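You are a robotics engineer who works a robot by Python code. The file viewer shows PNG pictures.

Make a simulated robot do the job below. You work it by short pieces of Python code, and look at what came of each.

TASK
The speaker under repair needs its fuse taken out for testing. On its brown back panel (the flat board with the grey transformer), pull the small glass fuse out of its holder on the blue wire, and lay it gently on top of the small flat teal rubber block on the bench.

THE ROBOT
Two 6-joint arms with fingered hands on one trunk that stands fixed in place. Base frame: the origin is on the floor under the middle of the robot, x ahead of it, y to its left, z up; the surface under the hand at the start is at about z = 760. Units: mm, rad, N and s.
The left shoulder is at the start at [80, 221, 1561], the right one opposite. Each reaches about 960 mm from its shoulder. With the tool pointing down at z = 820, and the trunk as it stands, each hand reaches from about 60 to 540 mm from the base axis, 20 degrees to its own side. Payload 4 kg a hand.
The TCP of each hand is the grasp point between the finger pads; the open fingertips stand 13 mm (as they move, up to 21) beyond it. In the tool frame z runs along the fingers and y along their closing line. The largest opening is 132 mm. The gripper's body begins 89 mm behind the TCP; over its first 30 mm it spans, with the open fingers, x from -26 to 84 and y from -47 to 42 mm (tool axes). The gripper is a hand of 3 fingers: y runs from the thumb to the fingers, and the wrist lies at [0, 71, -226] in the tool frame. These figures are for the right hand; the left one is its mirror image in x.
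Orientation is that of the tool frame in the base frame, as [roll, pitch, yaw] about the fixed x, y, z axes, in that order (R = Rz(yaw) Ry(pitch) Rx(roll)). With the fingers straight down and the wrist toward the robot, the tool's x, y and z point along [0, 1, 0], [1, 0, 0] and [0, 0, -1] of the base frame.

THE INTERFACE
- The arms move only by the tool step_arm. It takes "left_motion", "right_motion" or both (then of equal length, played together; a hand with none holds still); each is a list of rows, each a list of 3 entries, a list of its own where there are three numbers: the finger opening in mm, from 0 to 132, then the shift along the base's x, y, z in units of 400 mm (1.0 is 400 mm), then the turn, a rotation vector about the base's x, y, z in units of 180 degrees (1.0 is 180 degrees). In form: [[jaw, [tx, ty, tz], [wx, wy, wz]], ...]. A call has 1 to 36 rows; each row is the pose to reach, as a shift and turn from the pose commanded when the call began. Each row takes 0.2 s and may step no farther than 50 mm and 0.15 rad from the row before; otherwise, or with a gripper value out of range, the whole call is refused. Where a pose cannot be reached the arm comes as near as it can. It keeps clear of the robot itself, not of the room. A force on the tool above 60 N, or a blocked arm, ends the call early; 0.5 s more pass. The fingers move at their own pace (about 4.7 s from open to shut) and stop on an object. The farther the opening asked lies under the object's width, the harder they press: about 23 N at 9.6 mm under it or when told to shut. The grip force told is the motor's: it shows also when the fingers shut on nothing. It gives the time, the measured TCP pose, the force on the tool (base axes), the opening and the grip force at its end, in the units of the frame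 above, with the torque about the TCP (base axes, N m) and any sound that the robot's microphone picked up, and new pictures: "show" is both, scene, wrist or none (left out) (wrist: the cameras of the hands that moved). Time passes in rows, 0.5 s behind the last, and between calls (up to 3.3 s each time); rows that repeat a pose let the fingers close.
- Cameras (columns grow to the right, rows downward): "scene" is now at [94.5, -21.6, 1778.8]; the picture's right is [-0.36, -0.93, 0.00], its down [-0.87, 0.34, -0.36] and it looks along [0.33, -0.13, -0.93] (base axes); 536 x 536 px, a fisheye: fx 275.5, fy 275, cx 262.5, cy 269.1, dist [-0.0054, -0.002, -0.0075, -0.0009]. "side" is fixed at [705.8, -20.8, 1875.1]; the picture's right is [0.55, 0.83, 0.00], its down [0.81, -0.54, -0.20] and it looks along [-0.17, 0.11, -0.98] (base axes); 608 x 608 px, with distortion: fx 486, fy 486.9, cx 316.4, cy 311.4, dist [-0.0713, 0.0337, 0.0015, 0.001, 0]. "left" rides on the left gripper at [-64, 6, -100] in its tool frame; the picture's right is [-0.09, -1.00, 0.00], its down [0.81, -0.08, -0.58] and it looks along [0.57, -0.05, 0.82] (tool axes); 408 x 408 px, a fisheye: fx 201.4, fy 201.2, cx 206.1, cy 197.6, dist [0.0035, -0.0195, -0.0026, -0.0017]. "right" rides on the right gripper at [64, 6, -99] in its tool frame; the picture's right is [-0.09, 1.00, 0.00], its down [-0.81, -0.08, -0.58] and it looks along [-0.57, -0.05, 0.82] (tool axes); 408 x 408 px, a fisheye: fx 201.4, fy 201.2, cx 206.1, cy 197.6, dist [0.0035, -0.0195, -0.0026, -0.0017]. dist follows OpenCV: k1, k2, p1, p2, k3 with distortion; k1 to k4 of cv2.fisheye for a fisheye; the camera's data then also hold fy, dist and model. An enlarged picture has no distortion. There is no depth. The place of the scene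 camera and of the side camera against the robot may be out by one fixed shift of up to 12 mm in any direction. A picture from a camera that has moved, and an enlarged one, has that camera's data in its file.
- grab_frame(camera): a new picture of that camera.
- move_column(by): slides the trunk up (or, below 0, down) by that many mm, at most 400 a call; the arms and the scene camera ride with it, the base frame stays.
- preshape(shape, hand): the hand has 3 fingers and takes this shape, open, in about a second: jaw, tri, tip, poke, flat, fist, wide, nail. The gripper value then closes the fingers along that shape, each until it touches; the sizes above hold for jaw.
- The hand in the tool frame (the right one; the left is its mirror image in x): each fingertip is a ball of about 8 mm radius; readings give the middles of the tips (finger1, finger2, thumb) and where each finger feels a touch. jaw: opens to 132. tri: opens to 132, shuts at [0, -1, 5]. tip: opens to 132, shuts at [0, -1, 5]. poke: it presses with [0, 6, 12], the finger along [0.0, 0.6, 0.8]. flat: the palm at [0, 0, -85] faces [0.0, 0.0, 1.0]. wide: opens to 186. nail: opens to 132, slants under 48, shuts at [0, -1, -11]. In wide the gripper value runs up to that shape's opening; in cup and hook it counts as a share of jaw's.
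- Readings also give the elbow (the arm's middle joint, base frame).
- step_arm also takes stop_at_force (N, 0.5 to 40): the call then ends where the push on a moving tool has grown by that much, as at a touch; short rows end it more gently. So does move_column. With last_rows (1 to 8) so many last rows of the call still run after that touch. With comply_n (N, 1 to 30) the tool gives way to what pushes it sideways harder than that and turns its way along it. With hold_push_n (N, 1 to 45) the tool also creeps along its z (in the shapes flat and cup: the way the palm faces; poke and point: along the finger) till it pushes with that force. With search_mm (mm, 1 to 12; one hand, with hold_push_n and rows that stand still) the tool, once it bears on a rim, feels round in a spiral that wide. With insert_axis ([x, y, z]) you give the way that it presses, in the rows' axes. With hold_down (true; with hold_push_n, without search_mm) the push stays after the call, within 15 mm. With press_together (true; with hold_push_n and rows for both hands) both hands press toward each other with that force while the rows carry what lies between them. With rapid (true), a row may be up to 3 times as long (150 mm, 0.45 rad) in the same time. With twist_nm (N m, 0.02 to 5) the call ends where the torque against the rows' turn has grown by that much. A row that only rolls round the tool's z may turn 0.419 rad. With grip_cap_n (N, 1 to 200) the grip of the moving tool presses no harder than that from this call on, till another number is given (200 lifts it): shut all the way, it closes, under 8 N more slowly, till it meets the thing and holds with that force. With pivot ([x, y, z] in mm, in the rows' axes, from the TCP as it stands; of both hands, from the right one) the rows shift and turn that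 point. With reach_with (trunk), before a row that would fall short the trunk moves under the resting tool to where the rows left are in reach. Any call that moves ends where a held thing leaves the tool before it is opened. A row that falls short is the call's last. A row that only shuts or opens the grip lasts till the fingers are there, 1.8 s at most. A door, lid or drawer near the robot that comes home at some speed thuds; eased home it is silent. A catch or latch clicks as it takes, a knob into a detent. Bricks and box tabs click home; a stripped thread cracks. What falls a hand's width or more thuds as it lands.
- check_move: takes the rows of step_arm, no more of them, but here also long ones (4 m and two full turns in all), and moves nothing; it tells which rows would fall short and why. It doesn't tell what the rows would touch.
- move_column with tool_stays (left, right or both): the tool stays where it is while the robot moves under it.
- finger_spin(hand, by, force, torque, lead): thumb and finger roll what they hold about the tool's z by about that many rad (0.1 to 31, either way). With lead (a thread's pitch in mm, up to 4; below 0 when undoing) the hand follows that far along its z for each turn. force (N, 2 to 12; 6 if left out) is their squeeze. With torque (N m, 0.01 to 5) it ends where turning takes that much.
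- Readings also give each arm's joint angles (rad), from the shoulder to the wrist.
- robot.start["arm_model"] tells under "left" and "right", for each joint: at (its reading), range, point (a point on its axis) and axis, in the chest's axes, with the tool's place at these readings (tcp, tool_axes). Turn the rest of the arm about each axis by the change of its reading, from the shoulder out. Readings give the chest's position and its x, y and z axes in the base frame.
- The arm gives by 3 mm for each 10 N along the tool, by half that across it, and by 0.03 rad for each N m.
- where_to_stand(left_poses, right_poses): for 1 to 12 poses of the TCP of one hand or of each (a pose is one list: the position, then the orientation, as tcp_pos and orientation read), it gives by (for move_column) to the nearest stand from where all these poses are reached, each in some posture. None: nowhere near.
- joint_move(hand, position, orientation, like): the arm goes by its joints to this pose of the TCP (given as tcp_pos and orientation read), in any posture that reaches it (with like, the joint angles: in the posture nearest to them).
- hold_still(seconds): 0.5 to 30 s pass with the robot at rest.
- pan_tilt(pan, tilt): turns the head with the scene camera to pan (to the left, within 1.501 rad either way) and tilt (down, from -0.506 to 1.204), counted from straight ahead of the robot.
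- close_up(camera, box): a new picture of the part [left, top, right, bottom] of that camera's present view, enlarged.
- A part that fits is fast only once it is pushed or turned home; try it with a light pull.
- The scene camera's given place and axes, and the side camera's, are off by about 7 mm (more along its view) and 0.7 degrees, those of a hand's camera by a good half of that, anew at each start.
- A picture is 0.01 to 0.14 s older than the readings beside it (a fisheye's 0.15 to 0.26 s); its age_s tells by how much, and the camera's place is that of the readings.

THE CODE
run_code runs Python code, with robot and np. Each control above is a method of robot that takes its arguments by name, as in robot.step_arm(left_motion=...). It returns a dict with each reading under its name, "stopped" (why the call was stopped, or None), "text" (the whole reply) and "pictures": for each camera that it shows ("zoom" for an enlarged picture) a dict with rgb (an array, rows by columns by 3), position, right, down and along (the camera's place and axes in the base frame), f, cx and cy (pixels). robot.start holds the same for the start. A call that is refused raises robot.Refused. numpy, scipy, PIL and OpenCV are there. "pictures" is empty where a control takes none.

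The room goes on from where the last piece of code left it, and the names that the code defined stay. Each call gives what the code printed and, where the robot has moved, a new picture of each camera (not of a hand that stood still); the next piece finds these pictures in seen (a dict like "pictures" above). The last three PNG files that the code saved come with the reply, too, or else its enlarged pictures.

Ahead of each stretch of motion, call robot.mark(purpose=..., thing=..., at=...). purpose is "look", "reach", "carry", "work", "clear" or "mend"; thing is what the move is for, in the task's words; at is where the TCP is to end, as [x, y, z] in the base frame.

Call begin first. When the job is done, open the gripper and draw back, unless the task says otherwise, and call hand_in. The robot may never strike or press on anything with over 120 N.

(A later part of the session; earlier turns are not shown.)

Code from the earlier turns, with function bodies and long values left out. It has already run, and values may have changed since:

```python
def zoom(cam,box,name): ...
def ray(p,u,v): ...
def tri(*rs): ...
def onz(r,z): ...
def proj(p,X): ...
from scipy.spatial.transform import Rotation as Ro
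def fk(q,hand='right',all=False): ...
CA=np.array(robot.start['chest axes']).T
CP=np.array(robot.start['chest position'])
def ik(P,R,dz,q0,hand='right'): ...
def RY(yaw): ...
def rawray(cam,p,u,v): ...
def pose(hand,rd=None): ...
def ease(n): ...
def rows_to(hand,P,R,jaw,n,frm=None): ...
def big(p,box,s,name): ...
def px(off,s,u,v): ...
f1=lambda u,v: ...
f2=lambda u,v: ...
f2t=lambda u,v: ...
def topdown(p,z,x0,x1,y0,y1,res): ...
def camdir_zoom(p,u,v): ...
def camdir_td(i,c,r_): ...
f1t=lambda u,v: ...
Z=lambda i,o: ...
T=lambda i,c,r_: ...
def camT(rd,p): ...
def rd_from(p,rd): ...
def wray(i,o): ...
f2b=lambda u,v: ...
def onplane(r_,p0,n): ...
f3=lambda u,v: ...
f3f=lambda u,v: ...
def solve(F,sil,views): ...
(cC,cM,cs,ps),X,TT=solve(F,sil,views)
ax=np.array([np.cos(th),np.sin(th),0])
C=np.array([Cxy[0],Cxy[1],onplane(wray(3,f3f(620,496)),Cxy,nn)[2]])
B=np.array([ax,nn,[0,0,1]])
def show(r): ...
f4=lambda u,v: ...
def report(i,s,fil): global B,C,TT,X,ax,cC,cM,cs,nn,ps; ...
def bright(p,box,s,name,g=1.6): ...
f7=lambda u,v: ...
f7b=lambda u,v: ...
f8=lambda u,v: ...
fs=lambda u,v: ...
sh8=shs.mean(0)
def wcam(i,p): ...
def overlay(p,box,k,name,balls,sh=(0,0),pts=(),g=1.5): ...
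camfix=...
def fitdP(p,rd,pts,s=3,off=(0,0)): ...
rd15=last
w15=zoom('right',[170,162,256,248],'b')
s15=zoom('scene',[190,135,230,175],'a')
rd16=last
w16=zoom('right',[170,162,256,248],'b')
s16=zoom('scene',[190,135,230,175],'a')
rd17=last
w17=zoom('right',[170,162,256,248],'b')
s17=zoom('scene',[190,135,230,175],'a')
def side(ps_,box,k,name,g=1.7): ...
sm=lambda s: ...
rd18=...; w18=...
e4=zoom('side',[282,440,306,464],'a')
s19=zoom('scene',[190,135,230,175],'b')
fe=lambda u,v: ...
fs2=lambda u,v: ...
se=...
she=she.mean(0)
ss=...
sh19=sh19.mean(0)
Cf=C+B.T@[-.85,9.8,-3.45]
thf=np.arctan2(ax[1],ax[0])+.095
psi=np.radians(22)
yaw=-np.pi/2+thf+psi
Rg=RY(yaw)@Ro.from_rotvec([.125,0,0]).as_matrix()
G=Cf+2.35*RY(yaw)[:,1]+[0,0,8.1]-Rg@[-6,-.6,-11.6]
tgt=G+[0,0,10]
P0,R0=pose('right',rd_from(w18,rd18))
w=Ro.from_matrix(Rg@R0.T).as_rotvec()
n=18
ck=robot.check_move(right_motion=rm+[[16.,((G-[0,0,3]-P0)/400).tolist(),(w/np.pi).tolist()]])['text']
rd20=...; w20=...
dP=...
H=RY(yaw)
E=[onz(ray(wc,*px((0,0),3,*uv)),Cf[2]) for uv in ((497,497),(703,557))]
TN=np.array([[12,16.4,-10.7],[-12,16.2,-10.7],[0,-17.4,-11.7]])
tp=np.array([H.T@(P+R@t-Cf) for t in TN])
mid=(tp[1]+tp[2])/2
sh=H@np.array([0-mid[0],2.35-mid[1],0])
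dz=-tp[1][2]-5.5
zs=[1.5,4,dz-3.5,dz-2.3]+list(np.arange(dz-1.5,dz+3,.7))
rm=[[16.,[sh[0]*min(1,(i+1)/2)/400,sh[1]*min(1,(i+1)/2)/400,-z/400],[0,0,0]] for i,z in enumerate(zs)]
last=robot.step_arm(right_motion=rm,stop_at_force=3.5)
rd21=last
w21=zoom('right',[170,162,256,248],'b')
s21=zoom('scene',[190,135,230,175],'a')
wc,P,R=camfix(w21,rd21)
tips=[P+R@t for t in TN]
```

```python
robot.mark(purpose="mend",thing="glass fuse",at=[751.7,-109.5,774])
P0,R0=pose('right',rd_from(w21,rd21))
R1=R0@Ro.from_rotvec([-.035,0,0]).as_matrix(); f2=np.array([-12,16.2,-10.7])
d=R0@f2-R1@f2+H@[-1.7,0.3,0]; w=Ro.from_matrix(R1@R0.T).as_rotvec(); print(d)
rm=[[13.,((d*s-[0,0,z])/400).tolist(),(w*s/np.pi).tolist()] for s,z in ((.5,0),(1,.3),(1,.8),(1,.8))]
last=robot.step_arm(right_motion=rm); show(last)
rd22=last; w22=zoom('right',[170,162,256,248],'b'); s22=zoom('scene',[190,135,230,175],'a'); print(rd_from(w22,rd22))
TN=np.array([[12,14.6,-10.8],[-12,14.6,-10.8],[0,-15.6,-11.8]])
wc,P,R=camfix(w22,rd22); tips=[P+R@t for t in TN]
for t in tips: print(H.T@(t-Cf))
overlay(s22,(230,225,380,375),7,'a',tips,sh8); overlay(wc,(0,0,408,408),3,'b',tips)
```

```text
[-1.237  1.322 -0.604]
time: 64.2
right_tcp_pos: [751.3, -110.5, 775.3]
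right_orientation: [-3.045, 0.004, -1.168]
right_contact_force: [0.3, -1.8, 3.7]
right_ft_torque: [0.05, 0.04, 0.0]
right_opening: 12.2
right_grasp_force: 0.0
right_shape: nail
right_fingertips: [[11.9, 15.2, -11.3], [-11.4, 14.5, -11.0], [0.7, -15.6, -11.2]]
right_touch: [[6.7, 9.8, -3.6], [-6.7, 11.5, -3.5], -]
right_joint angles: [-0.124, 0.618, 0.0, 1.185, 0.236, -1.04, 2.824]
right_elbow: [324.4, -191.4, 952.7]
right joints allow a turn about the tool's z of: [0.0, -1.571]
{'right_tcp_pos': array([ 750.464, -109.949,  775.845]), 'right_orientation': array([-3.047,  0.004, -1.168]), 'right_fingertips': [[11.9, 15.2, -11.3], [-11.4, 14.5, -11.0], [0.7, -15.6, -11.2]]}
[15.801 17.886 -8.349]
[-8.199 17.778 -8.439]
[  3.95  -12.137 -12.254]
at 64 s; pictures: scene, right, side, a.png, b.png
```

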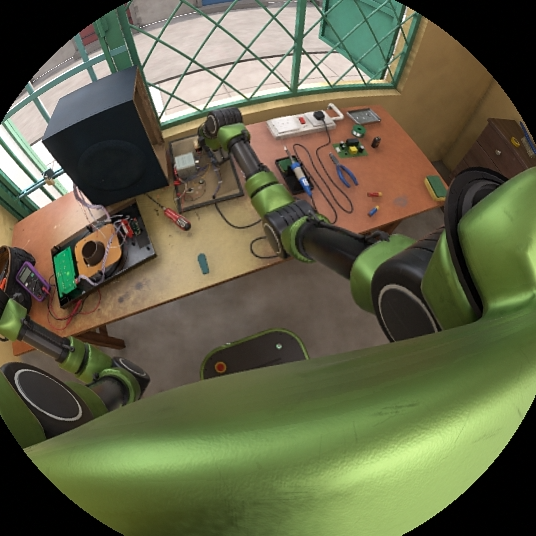

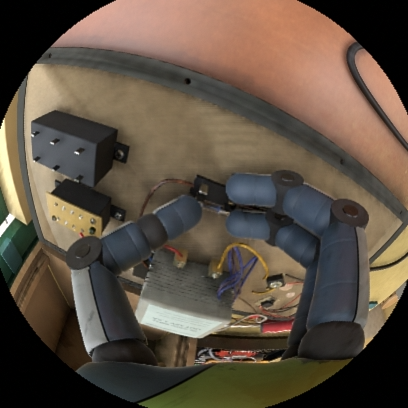

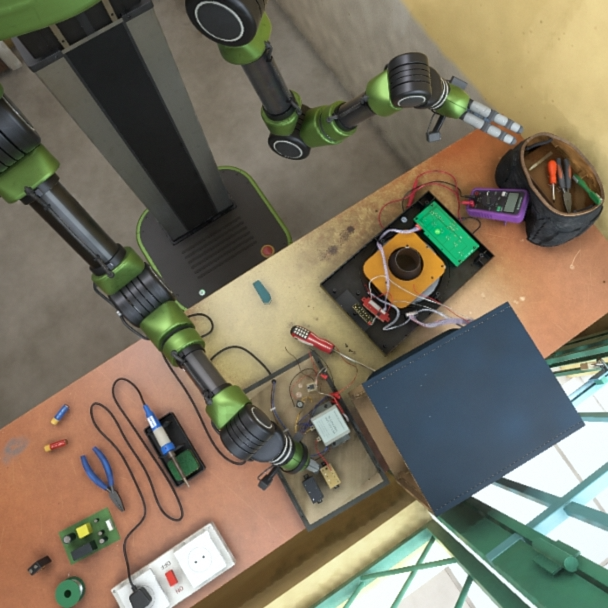

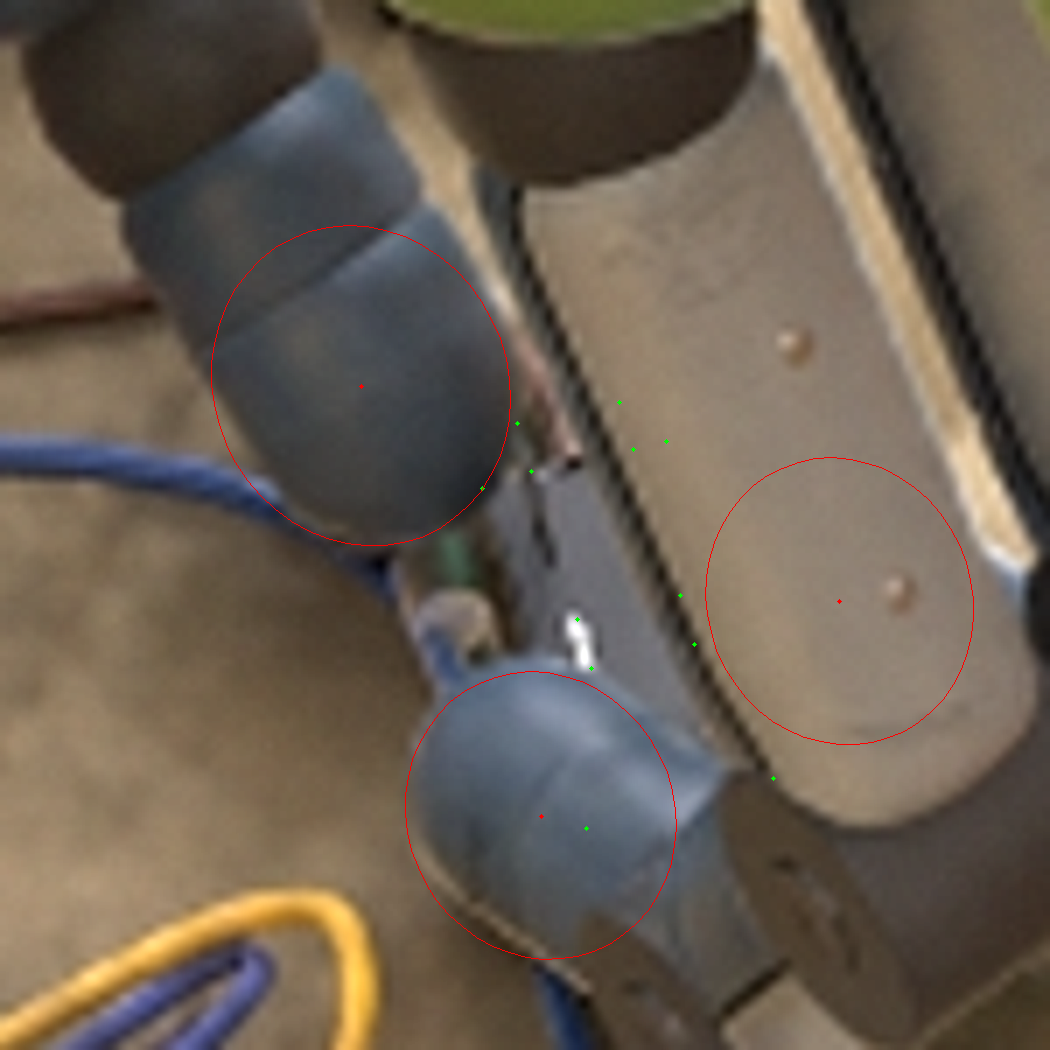

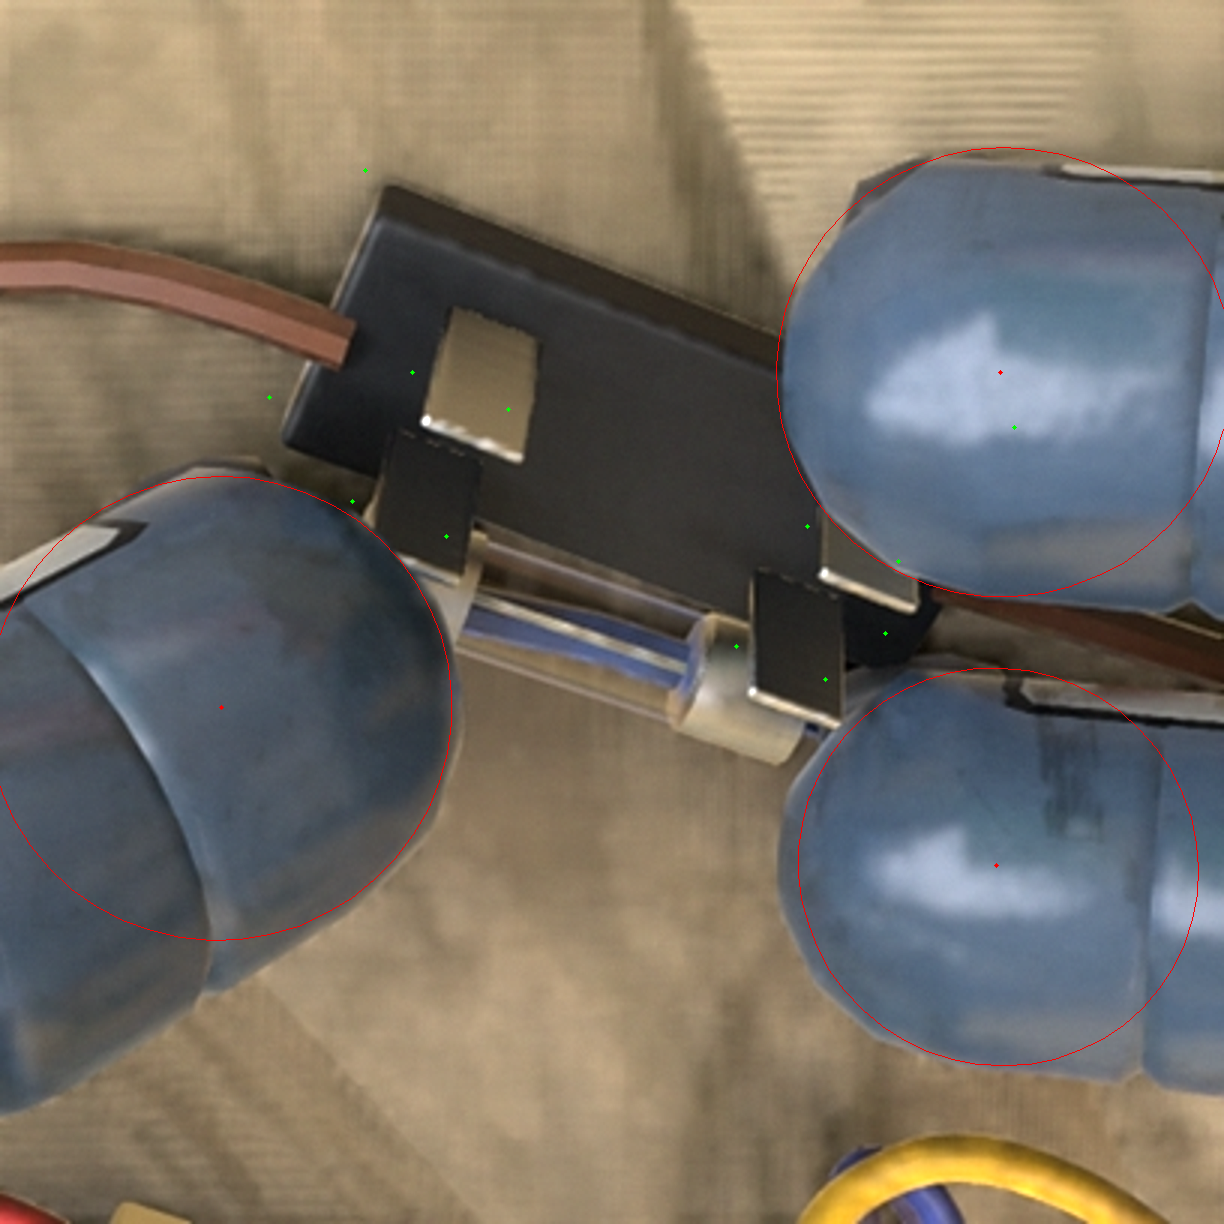

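```python
robot.mark(purpose="mend",thing="glass fuse",at=[751,-110,783])
P0,R0=pose('right',rd_from(w22,rd22))
R1=R0@Ro.from_rotvec([-.03,0,0]).as_matrix(); f2=np.array([-12,14,-10.9])
d=R0@f2-R1@f2+H@[-.5,0.3,0]; w=Ro.from_matrix(R1@R0.T).as_rotvec()
rm=[[13.,(d/400).tolist(),(w/np.pi).tolist()]]*2+[[0.,(d/400).tolist(),(w/np.pi).tolist()]]*5
last=robot.step_arm(right_motion=rm,hold_push_n=4,grip_cap_n=6); show(last)
rd23=last; w23=zoom('right',[170,162,256,248],'c'); bright(w23,(0,0,408,408),3,'c',1.5)
t=last.get('right_touch')
if t and t[1] is not None and t[2] is not None and last['right_fingertips'][1][1]-last['right_fingertips'][2][1]>24.5:
    last=robot.step_arm(right_motion=[[0.,[0,0,z/400],[0,0,0]] for z in (1.5,4,7,9,9)]); show(last)
rd24=last; w24=zoom('right',[170,162,256,248],'b'); s24=zoom('scene',[190,135,230,175],'a'); print(rd_from(w24,rd24))
bright(s24,(230,225,380,375),7,'a',1.5); bright(w24,(0,0,408,408),3,'b',1.5)
```

```text
time: 66.8
right_tcp_pos: [752.5, -113.5, 774.6]
right_orientation: [-3.076, 0.002, -1.165]
right_contact_force: [0.4, -4.3, 4.0]
right_mean force: [-0.1, -3.88, 3.93]
right_ft_torque: [0.01, -0.01, 0.09]
right_opening: 9.4
right_grasp_force: 5.5
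right_shape: nail
right_fingertips: [[12.0, 11.8, -9.0], [-11.6, 11.6, -10.9], [0.6, -16.3, -12.6]]
right_touch: [[7.2, 7.1, -1.0], [-7.5, 8.0, -3.6], [2.5, -13.2, -1.7]]
right_joint angles: [-0.126, 0.637, 0.0, 1.159, 0.222, -1.058, 2.829]
right_elbow: [331.2, -188.2, 958.1]
right joints allow a turn about the tool's z of: [0.0, -1.396]
time: 68.0
right_tcp_pos: [751.9, -110.3, 782.2]
right_orientation: [-3.08, 0.004, -1.166]
right_contact_force: [0.2, 0.3, -0.6]
right_ft_torque: [0.02, -0.03, -0.01]
right_opening: 2.4
right_grasp_force: 0.1
right_shape: nail
right_fingertips: [[12.2, 5.2, -11.9], [-11.7, 9.4, -11.7], [0.1, -9.6, -13.2]]
right_joint angles: [-0.127, 0.637, 0.0, 1.178, 0.218, -1.08, 2.838]
right_elbow: [329.4, -189.5, 957.9]
right joints allow a turn about the tool's z of: [0.0, -1.396]
stopped in row 5 (right hand): the held thing left the tool; the commanded pose is now the measured one
{'right_tcp_pos': array([ 750.925, -110.249,  782.502]), 'right_orientation': array([-3.079,  0.002, -1.167]), 'right_fingertips': [[12.2, 5.2, -11.9], [-11.7, 9.4, -11.7], [0.1, -9.6, -13.2]]}
at 68 s; pictures: scene, right, side, c.png, a.png, b.png
```

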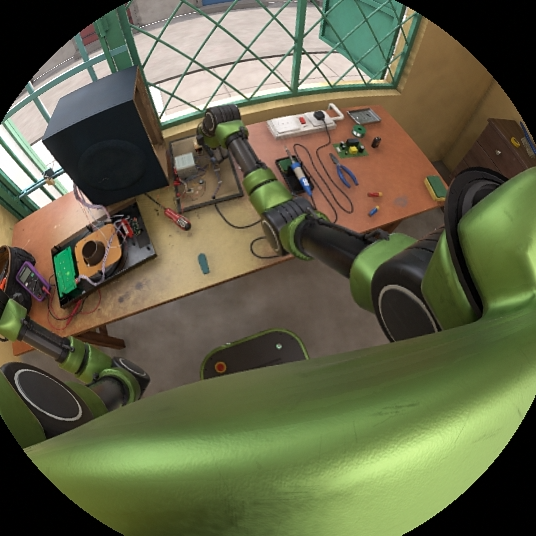

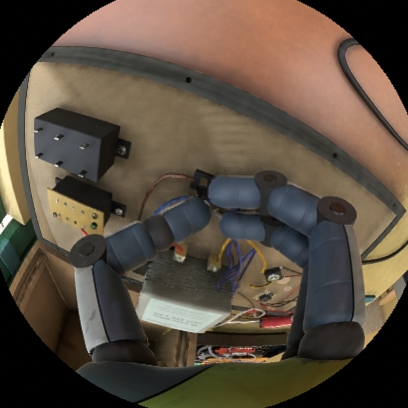

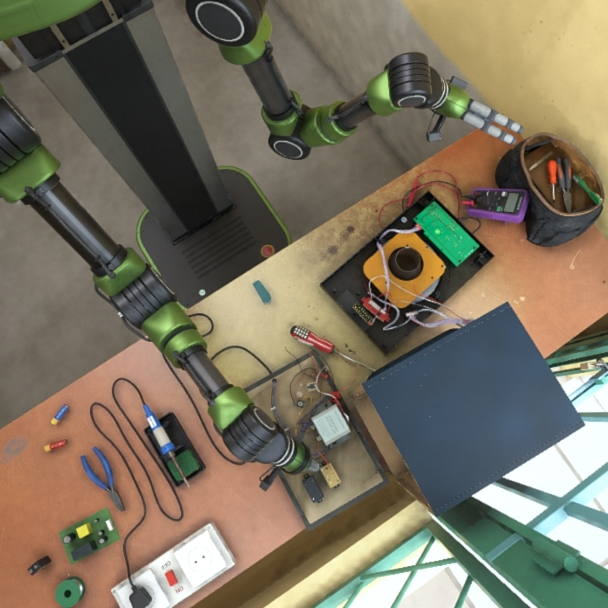

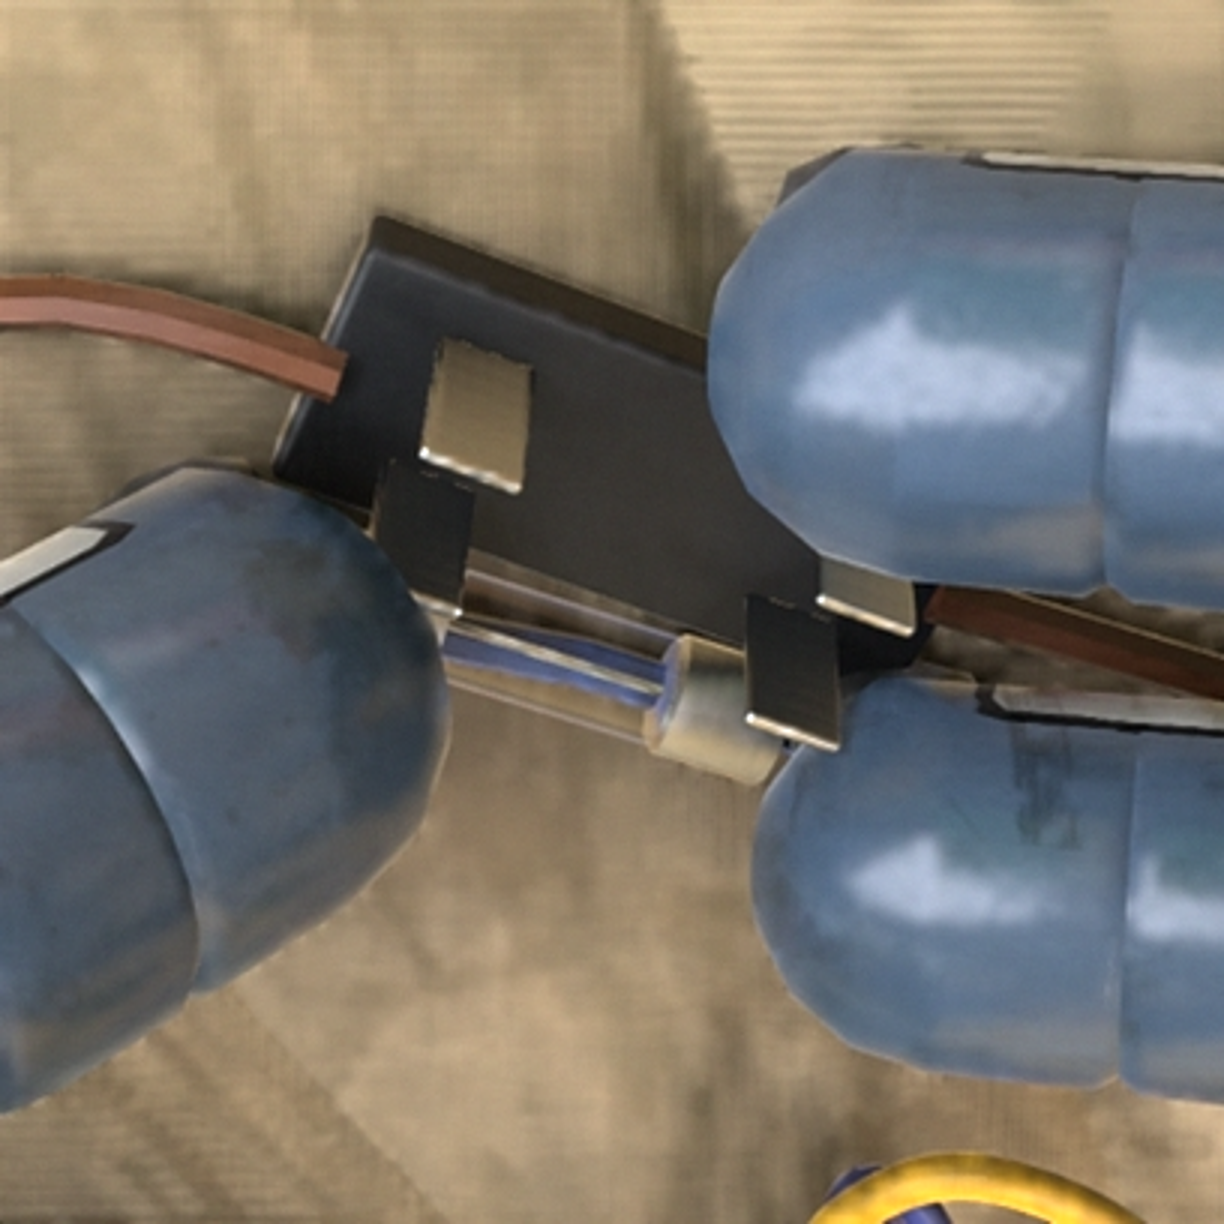

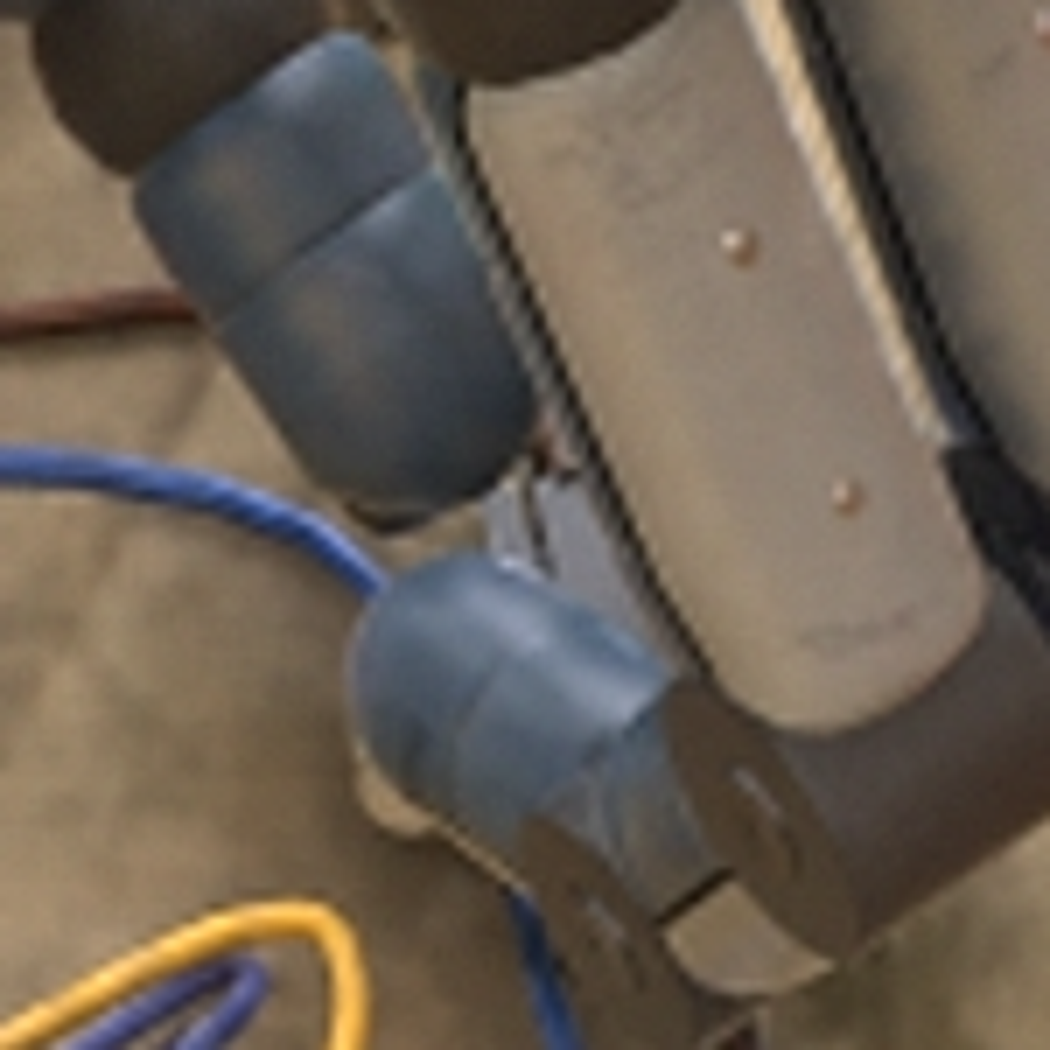

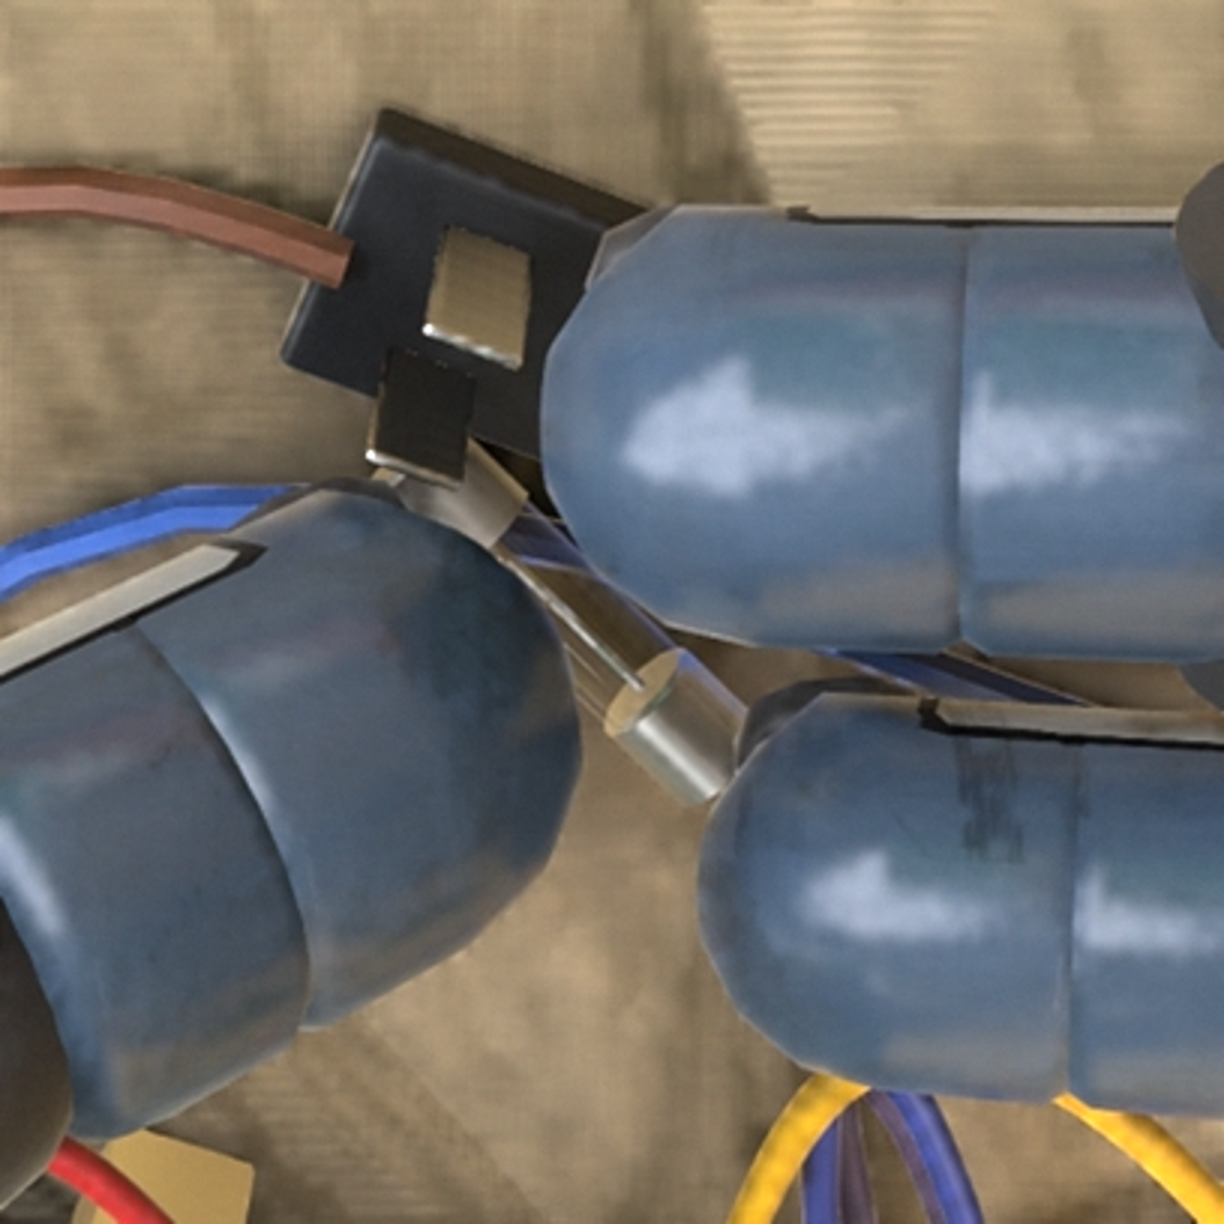

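```python
dP=fitdP(w24,rd24,{'b++':(280,361),'b+-':(374,139),'c+-o':(428,330),'c+-i':(517,364),'c++o':(370,456),'c++i':(457,486)})
wc,P,R=camfix(w24,rd24,dP)
E=[onz(ray(wc,*px((0,0),3,*uv)),Cf[2]) for uv in ((497,549),(641,688))]
print([B@(e-C) for e in E],np.linalg.norm(E[0]-E[1]),np.arctan2(*(E[0]-E[1])[[1,0]]))
# earlier hold, in the tool frame
def toolray(p,u,v): return cC,cM@camdir_zoom(p,u,v)
for nm,w_,s_,rd_,k in (('shut',w15,s15,rd15,0),('lift',w16,s16,rd16,1),('wait',w17,s17,rd17,2)):
    print(nm,rd_['right_fingertips'])
side([w15,w17],(90,40,330,400),3,'a',1.5)
side([s15,s17],(270,250,370,350),7,'b',1.6)
q=zoom('right',[190,178,234,222],'c'); bright(q,(0,0,408,408),2,'c',1.6)
```

```text
dP [-0.188 -1.77  -0.267] 1.7697391010166317
[array([ 1.713, 11.472, -3.45 ]), array([-7.412, 16.161, -3.45 ])] 10.258637120424712 -0.5464075571766668
shut [[11.9, 6.7, -11.2], [-11.9, 7.5, -11.9], [-0.4, -7.8, -12.3]]
lift [[13.0, 6.8, -11.1], [-11.7, 7.4, -11.0], [0.8, -6.2, -12.8]]
wait [[13.0, 6.8, -11.1], [-12.2, 7.5, -11.4], [-0.1, -7.2, -13.5]]
at 68 s; pictures: a.png, b.png, c.png
```

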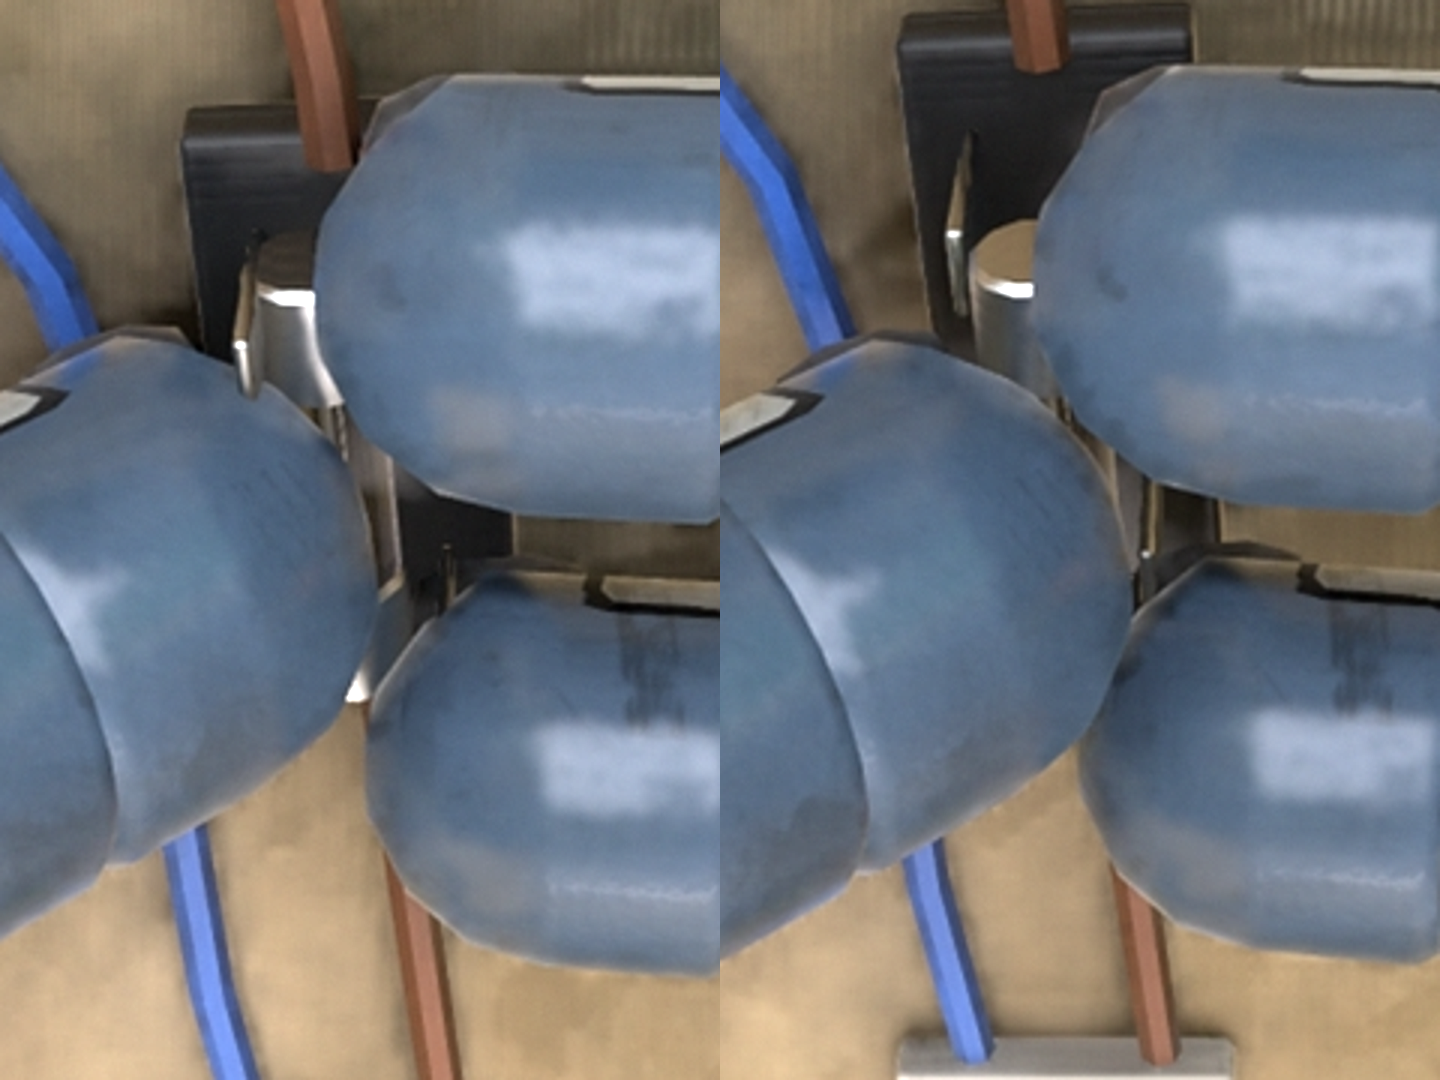

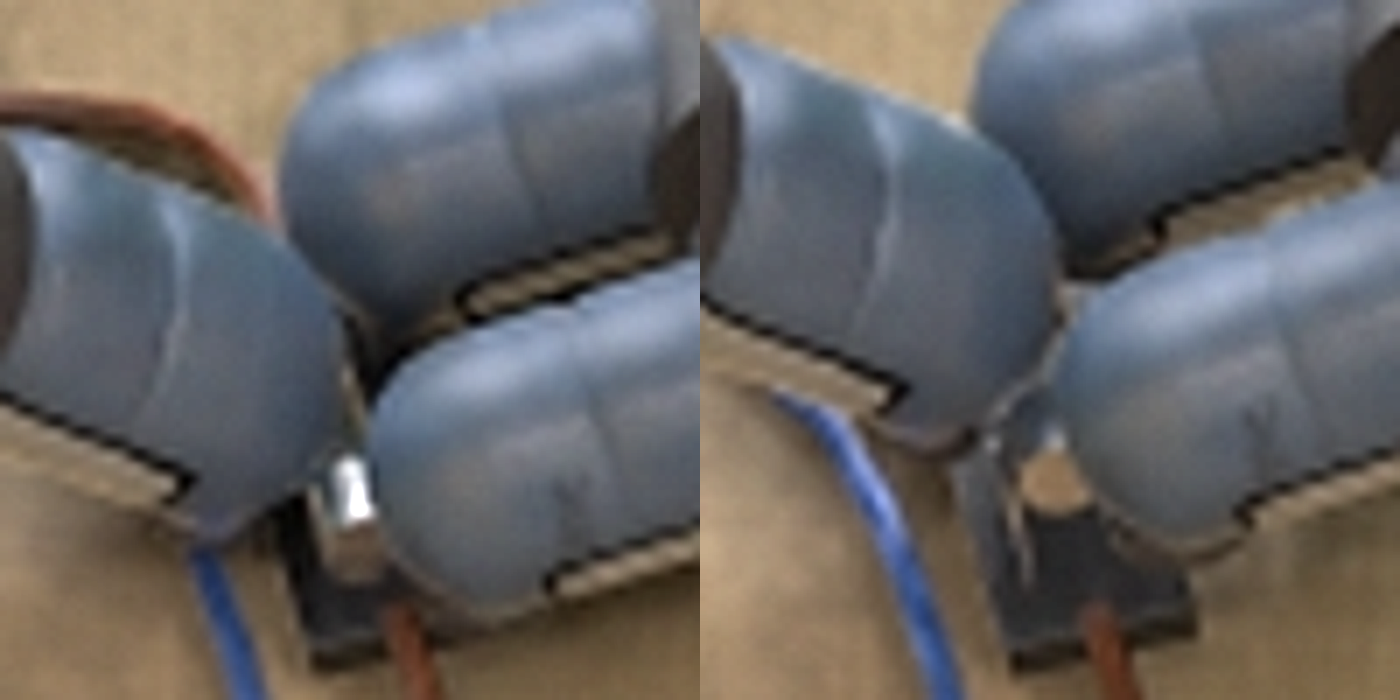

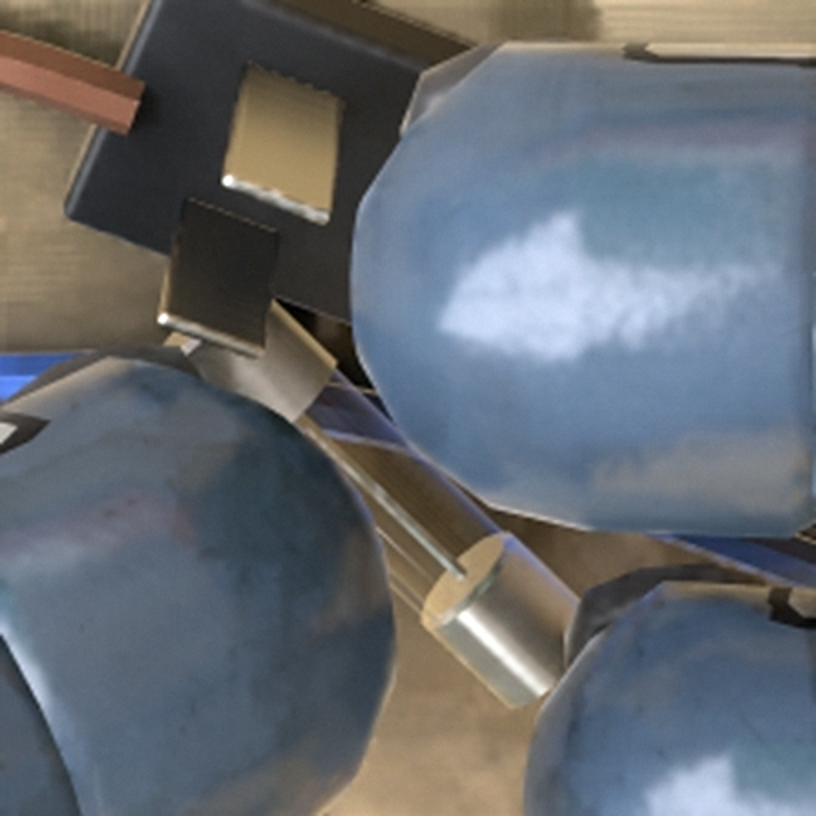

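```python
Cf=(E[0]+E[1])/2; thf=np.arctan2(*(E[0]-E[1])[[1,0]])
yaw=-np.pi/2+thf+np.radians(3); H=RY(yaw); Rg=H@Ro.from_rotvec([.095,0,0]).as_matrix()
G=Cf+2.15*H[:,1]+[0,0,8.6]-Rg@[-6.25,-.6,-11.6]; print(Cf,yaw,G)
qn=np.array(last['right_joint angles'])
for seed in ([-.2,.6,0,1.2,-.5,-1.2,-2.3],[-.2,.6,0,1.2,2.6,1.2,.8]):
    print('grasp',*ik(G,Rg,-325,seed)); qb=ik(G+[0,0,110],Rg,-325,seed)[0]
    for yb in (-1.57,-1.9,-2.1): print('  block',yb,*ik([410,22,767],RY(yb)@Ro.from_rotvec([.095,0,0]).as_matrix(),-325,np.array(seed)+[-.5,-.5,0,.8,0,0,0]))
    qa=ik([690,-150,885],pose('right')[1],-325,qn)[0]; qb=ik([690,-150,885],Rg,-325,seed)[0]; print(qa,qb)
    for s in np.linspace(0,1,11):
        p,r_,pts=fk(qa+(qb-qa)*s,all=True); o=CP+[0,0,-325]
        print('   ',(CA@p+o).round(0),'cam',(CA@(p+r_@[75,6,-105])+o).round(0),'z',r_[:,2].round(2))
print(robot.where_to_stand(right_poses=[G.tolist()+Ro.from_matrix(Rg).as_euler('xyz').tolist()])['text'])
print(robot.check_move(right_motion=rows_to('right',G,Rg,16,4))['text'])
for k in ('t1','t2','pot'): print(k,B@(X[k]-C))
```

```text
[ 749.326 -101.377  776.817] -2.0648440064117337 [ 744.912 -106.098  773.812]
grasp [-0.266  0.67   0.     1.088 -0.559 -1.184 -2.322] 3.9852195780304586e-13
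  block -1.57 [-0.797 -0.046  0.     2.1   -0.538 -1.455 -2.451] 2.3554006510310064e-13
  block -1.9 [-0.844  0.019  0.     2.029 -0.719 -1.648 -2.178] 2.9836672914518814e-13
  block -2.1 [-0.858  0.063  0.     1.977 -0.797 -1.774 -2.033] 2.0387809583462814e-11
[-0.071  0.566  0.     1.62   0.232 -1.458  2.871] [-0.215  0.58   0.     1.585 -0.483 -1.515 -2.571]
    [ 690. -150.  885.] cam [ 708. -224.  989.] z [ 0.06  0.03 -1.  ]
    [ 716. -197.  894.] cam [ 737. -216. 1020.] z [ 0.24 -0.31 -0.92]
    [ 751. -224.  922.] cam [ 756. -186. 1045.] z [ 0.48 -0.51 -0.71]
    [ 786. -224.  957.] cam [ 760. -144. 1055.] z [ 0.73 -0.51 -0.45]
    [ 812. -198.  985.] cam [ 748. -103. 1045.] z [ 0.91 -0.34 -0.25]
    [ 822. -155.  996.] cam [ 723.  -76. 1019.] z [ 0.98 -0.04 -0.17]
    [ 815. -113.  985.] cam [692. -72. 987.] z [ 0.94  0.25 -0.25]
    [791. -85. 957.] cam [662. -92. 961.] z [ 0.77  0.44 -0.45]
    [757. -81. 922.] cam [ 641. -130.  951.] z [ 0.54  0.46 -0.71]
    [ 720. -106.  894.] cam [ 633. -174.  961.] z [ 0.29  0.28 -0.92]
    [ 690. -150.  885.] cam [ 640. -208.  989.] z [ 0.09 -0.04 -1.  ]
grasp [-0.266  0.67   0.     1.087  2.583  1.184  0.82 ] 5.763788112120368e-13
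  block -1.57 [-0.797 -0.046  0.     2.1    2.603  1.455  0.69 ] 3.9274552311911655e-13
  block -1.9 [-0.844  0.019  0.     2.029  2.422  1.648  0.964] 4.436119761180359e-13
  block -2.1 [-0.858  0.064  0.     1.977  2.345  1.773  1.109] 2.0202611150092475e-11
[-0.071  0.566  0.     1.62   0.232 -1.458  2.871] [-0.215  0.58   0.     1.584  2.658  1.515  0.571]
    [ 690. -150.  885.] cam [ 708. -224.  989.] z [ 0.06  0.03 -1.  ]
    [748. -97. 928.] cam [ 747. -181. 1027.] z [ 0.37  0.18 -0.91]
    [790. -58. 995.] cam [ 766. -155. 1077.] z [ 0.63  0.33 -0.7 ]
    [ 817.  -48. 1068.] cam [ 768. -154. 1123.] z [ 0.81  0.38 -0.43]
    [ 833.  -70. 1128.] cam [ 760. -174. 1152.] z [ 0.93  0.31 -0.2 ]
    [ 842. -116. 1154.] cam [ 747. -205. 1155.] z [ 0.99  0.14 -0.09]
    [ 844. -167. 1138.] cam [ 733. -232. 1133.] z [ 0.99 -0.06 -0.15]
    [ 836. -202. 1084.] cam [ 715. -247. 1094.] z [ 0.91 -0.2  -0.36]
    [ 809. -209. 1009.] cam [ 693. -244. 1052.] z [ 0.74 -0.22 -0.64]
    [ 760. -187.  936.] cam [ 667. -230. 1015.] z [ 0.45 -0.15 -0.88]
    [ 690. -150.  885.] cam [ 640. -208.  989.] z [ 0.09 -0.04 -1.  ]
by: -200.0
right hand would fall short: row 2, 3, 4 (row 2: joint 6 at its end (1 is at the shoulder); short by 4.0 mm and 0.314 rad; another posture of the arm reaches the last pose; with reach_with the robot looks for a place from which the rows are in reach)
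right fingertips at the last pose, as now bent (base frame): [[732.0, -114.0, 785.0], [740.0, -91.0, 784.0], [750.0, -110.0, 787.0]]
t1 [ 1.987 61.421  6.661]
t2 [-25.893  60.801   7.341]
pot [-83.336  61.026   3.792]
at 68 s; pictures: scene, side
```

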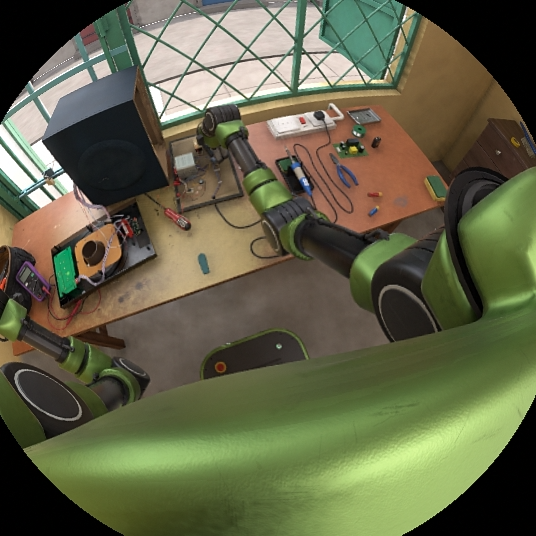

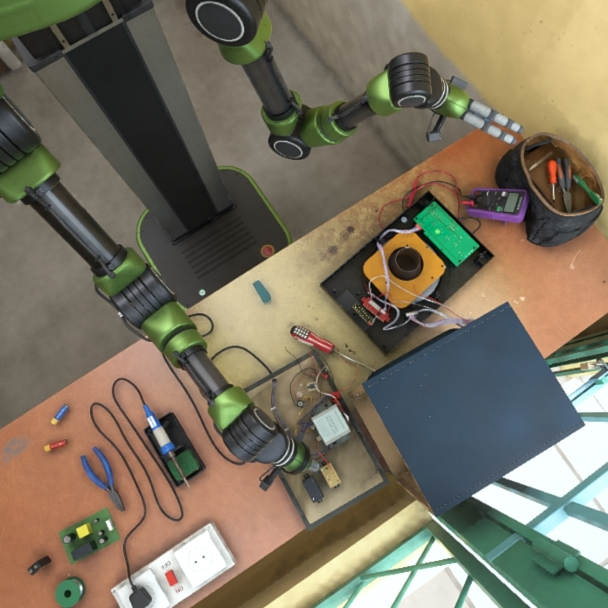

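```python
yaw=-np.pi/2+thf+np.radians(7); H=RY(yaw); Rg=H@Ro.from_rotvec([.085,0,0]).as_matrix()
G=Cf+2.1*H[:,1]+[0,0,8.9]-Rg@[-6.2,-.6,-11.6]
robot.mark(purpose="mend",thing="glass fuse",at=G.tolist())
P0,R0=pose('right',rd_from(w24,rd24)); A=np.array([715,-135,862.]); Bp=np.array([720,-128,862.])
rm=[]
for i in range(1,7):
    p=P0+(A-P0)*sm((i-1)/5); p[2]=P0[2]+(A[2]-P0[2])*sm(i/6); rm.append([16.,((p-P0)/400).tolist(),[0,0,0]])
ck=robot.check_move(right_motion=rm)['text'];print(ck)
qb,e=ik(Bp,Rg,-325,[-.2,.6,0,1.2,-.5,-1.2,-2.3]);print(qb,e)
if ck.startswith('every'):
    last=robot.step_arm(right_motion=rm); show(last)
    try:
        last=robot.joint_move(hand='right',position=Bp.tolist(),orientation=Ro.from_matrix(Rg).as_euler('xyz').tolist(),like=qb.tolist()); show(last)
    except robot.Refused as e: print('refused',e)
```

```text
every row is in reach
right fingertips at the last pose, as now bent (base frame): [[714.0, -149.0, 873.0], [701.0, -128.0, 872.0], [722.0, -132.0, 875.0]]
[-0.23   0.635  0.     1.417 -0.451 -1.401 -2.562] 2.166668089256437e-13
time: 69.7
right_tcp_pos: [714.3, -134.3, 861.2]
right_orientation: [-3.078, 0.004, -1.166]
right_contact_force: [0.0, 1.0, -0.1]
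right_ft_torque: [0.02, 0.02, 0.03]
right_opening: 16.1
right_grasp_force: 0.0
right_shape: nail
right_fingertips: [[11.5, 16.2, -11.0], [-12.5, 16.2, -11.1], [0.6, -17.4, -12.5]]
right_joint angles: [-0.093, 0.59, 0.0, 1.501, 0.222, -1.354, 2.868]
right_elbow: [317.8, -199.3, 943.0]
right joints allow a turn about the tool's z of: [0.0, -1.571]
time: 76.1
right_tcp_pos: [720.5, -129.5, 862.3]
right_orientation: [-3.056, -0.001, -1.994]
right_contact_force: [0.4, 0.0, 0.4]
right_ft_torque: [0.02, 0.01, -0.04]
right_opening: 16.2
right_grasp_force: 0.2
right_shape: nail
right_fingertips: [[11.5, 16.2, -11.0], [-12.5, 16.2, -11.1], [0.6, -17.4, -12.5]]
right_joint angles: [-0.229, 0.627, 0.0, 1.435, -0.449, -1.407, -2.567]
right_elbow: [324.8, -164.1, 956.2]
at 76 s; pictures: scene, right, side
```

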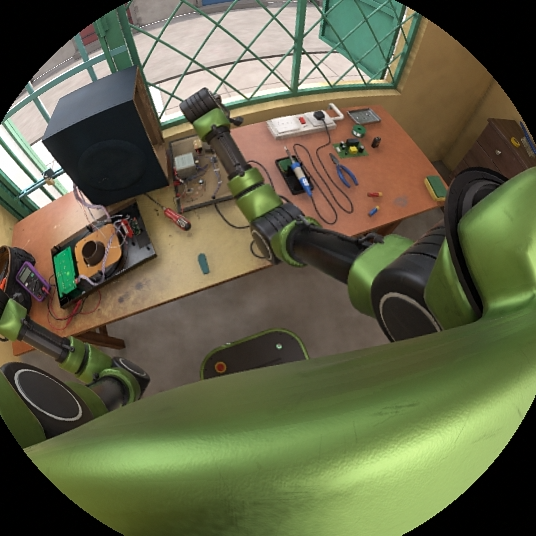

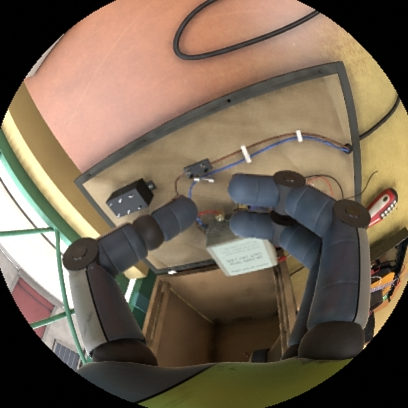

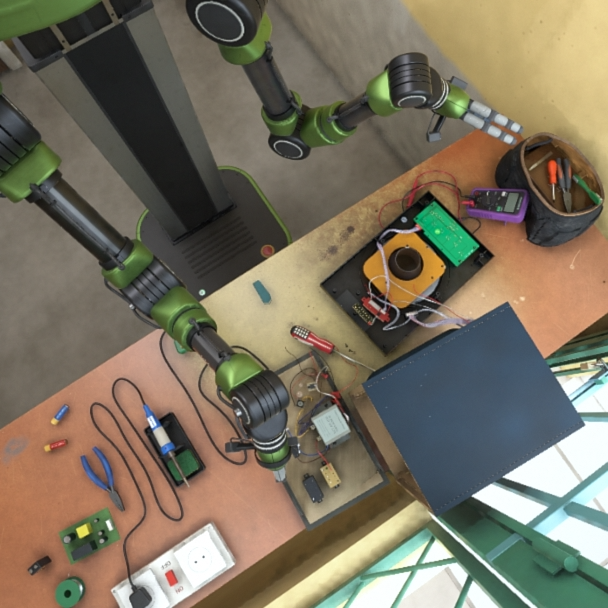

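```python
rd25=last; w25=zoom('right',[180,150,224,194],'b'); wc,P,R=camfix(w25,rd25)
ef=np.array([np.cos(thf),np.sin(thf),0])
overlay(wc,(0,0,408,408),3,'b',[],pts=[Cf+5*ef,Cf-5*ef],g=1.3)
s25=zoom('scene',[190,135,230,175],'a'); big(s25,(150,150,450,450),3,'a')
e25=zoom('side',[282,440,306,464],'c')
```

```text
at 76 s; pictures: b.png, a.png, c.png
```

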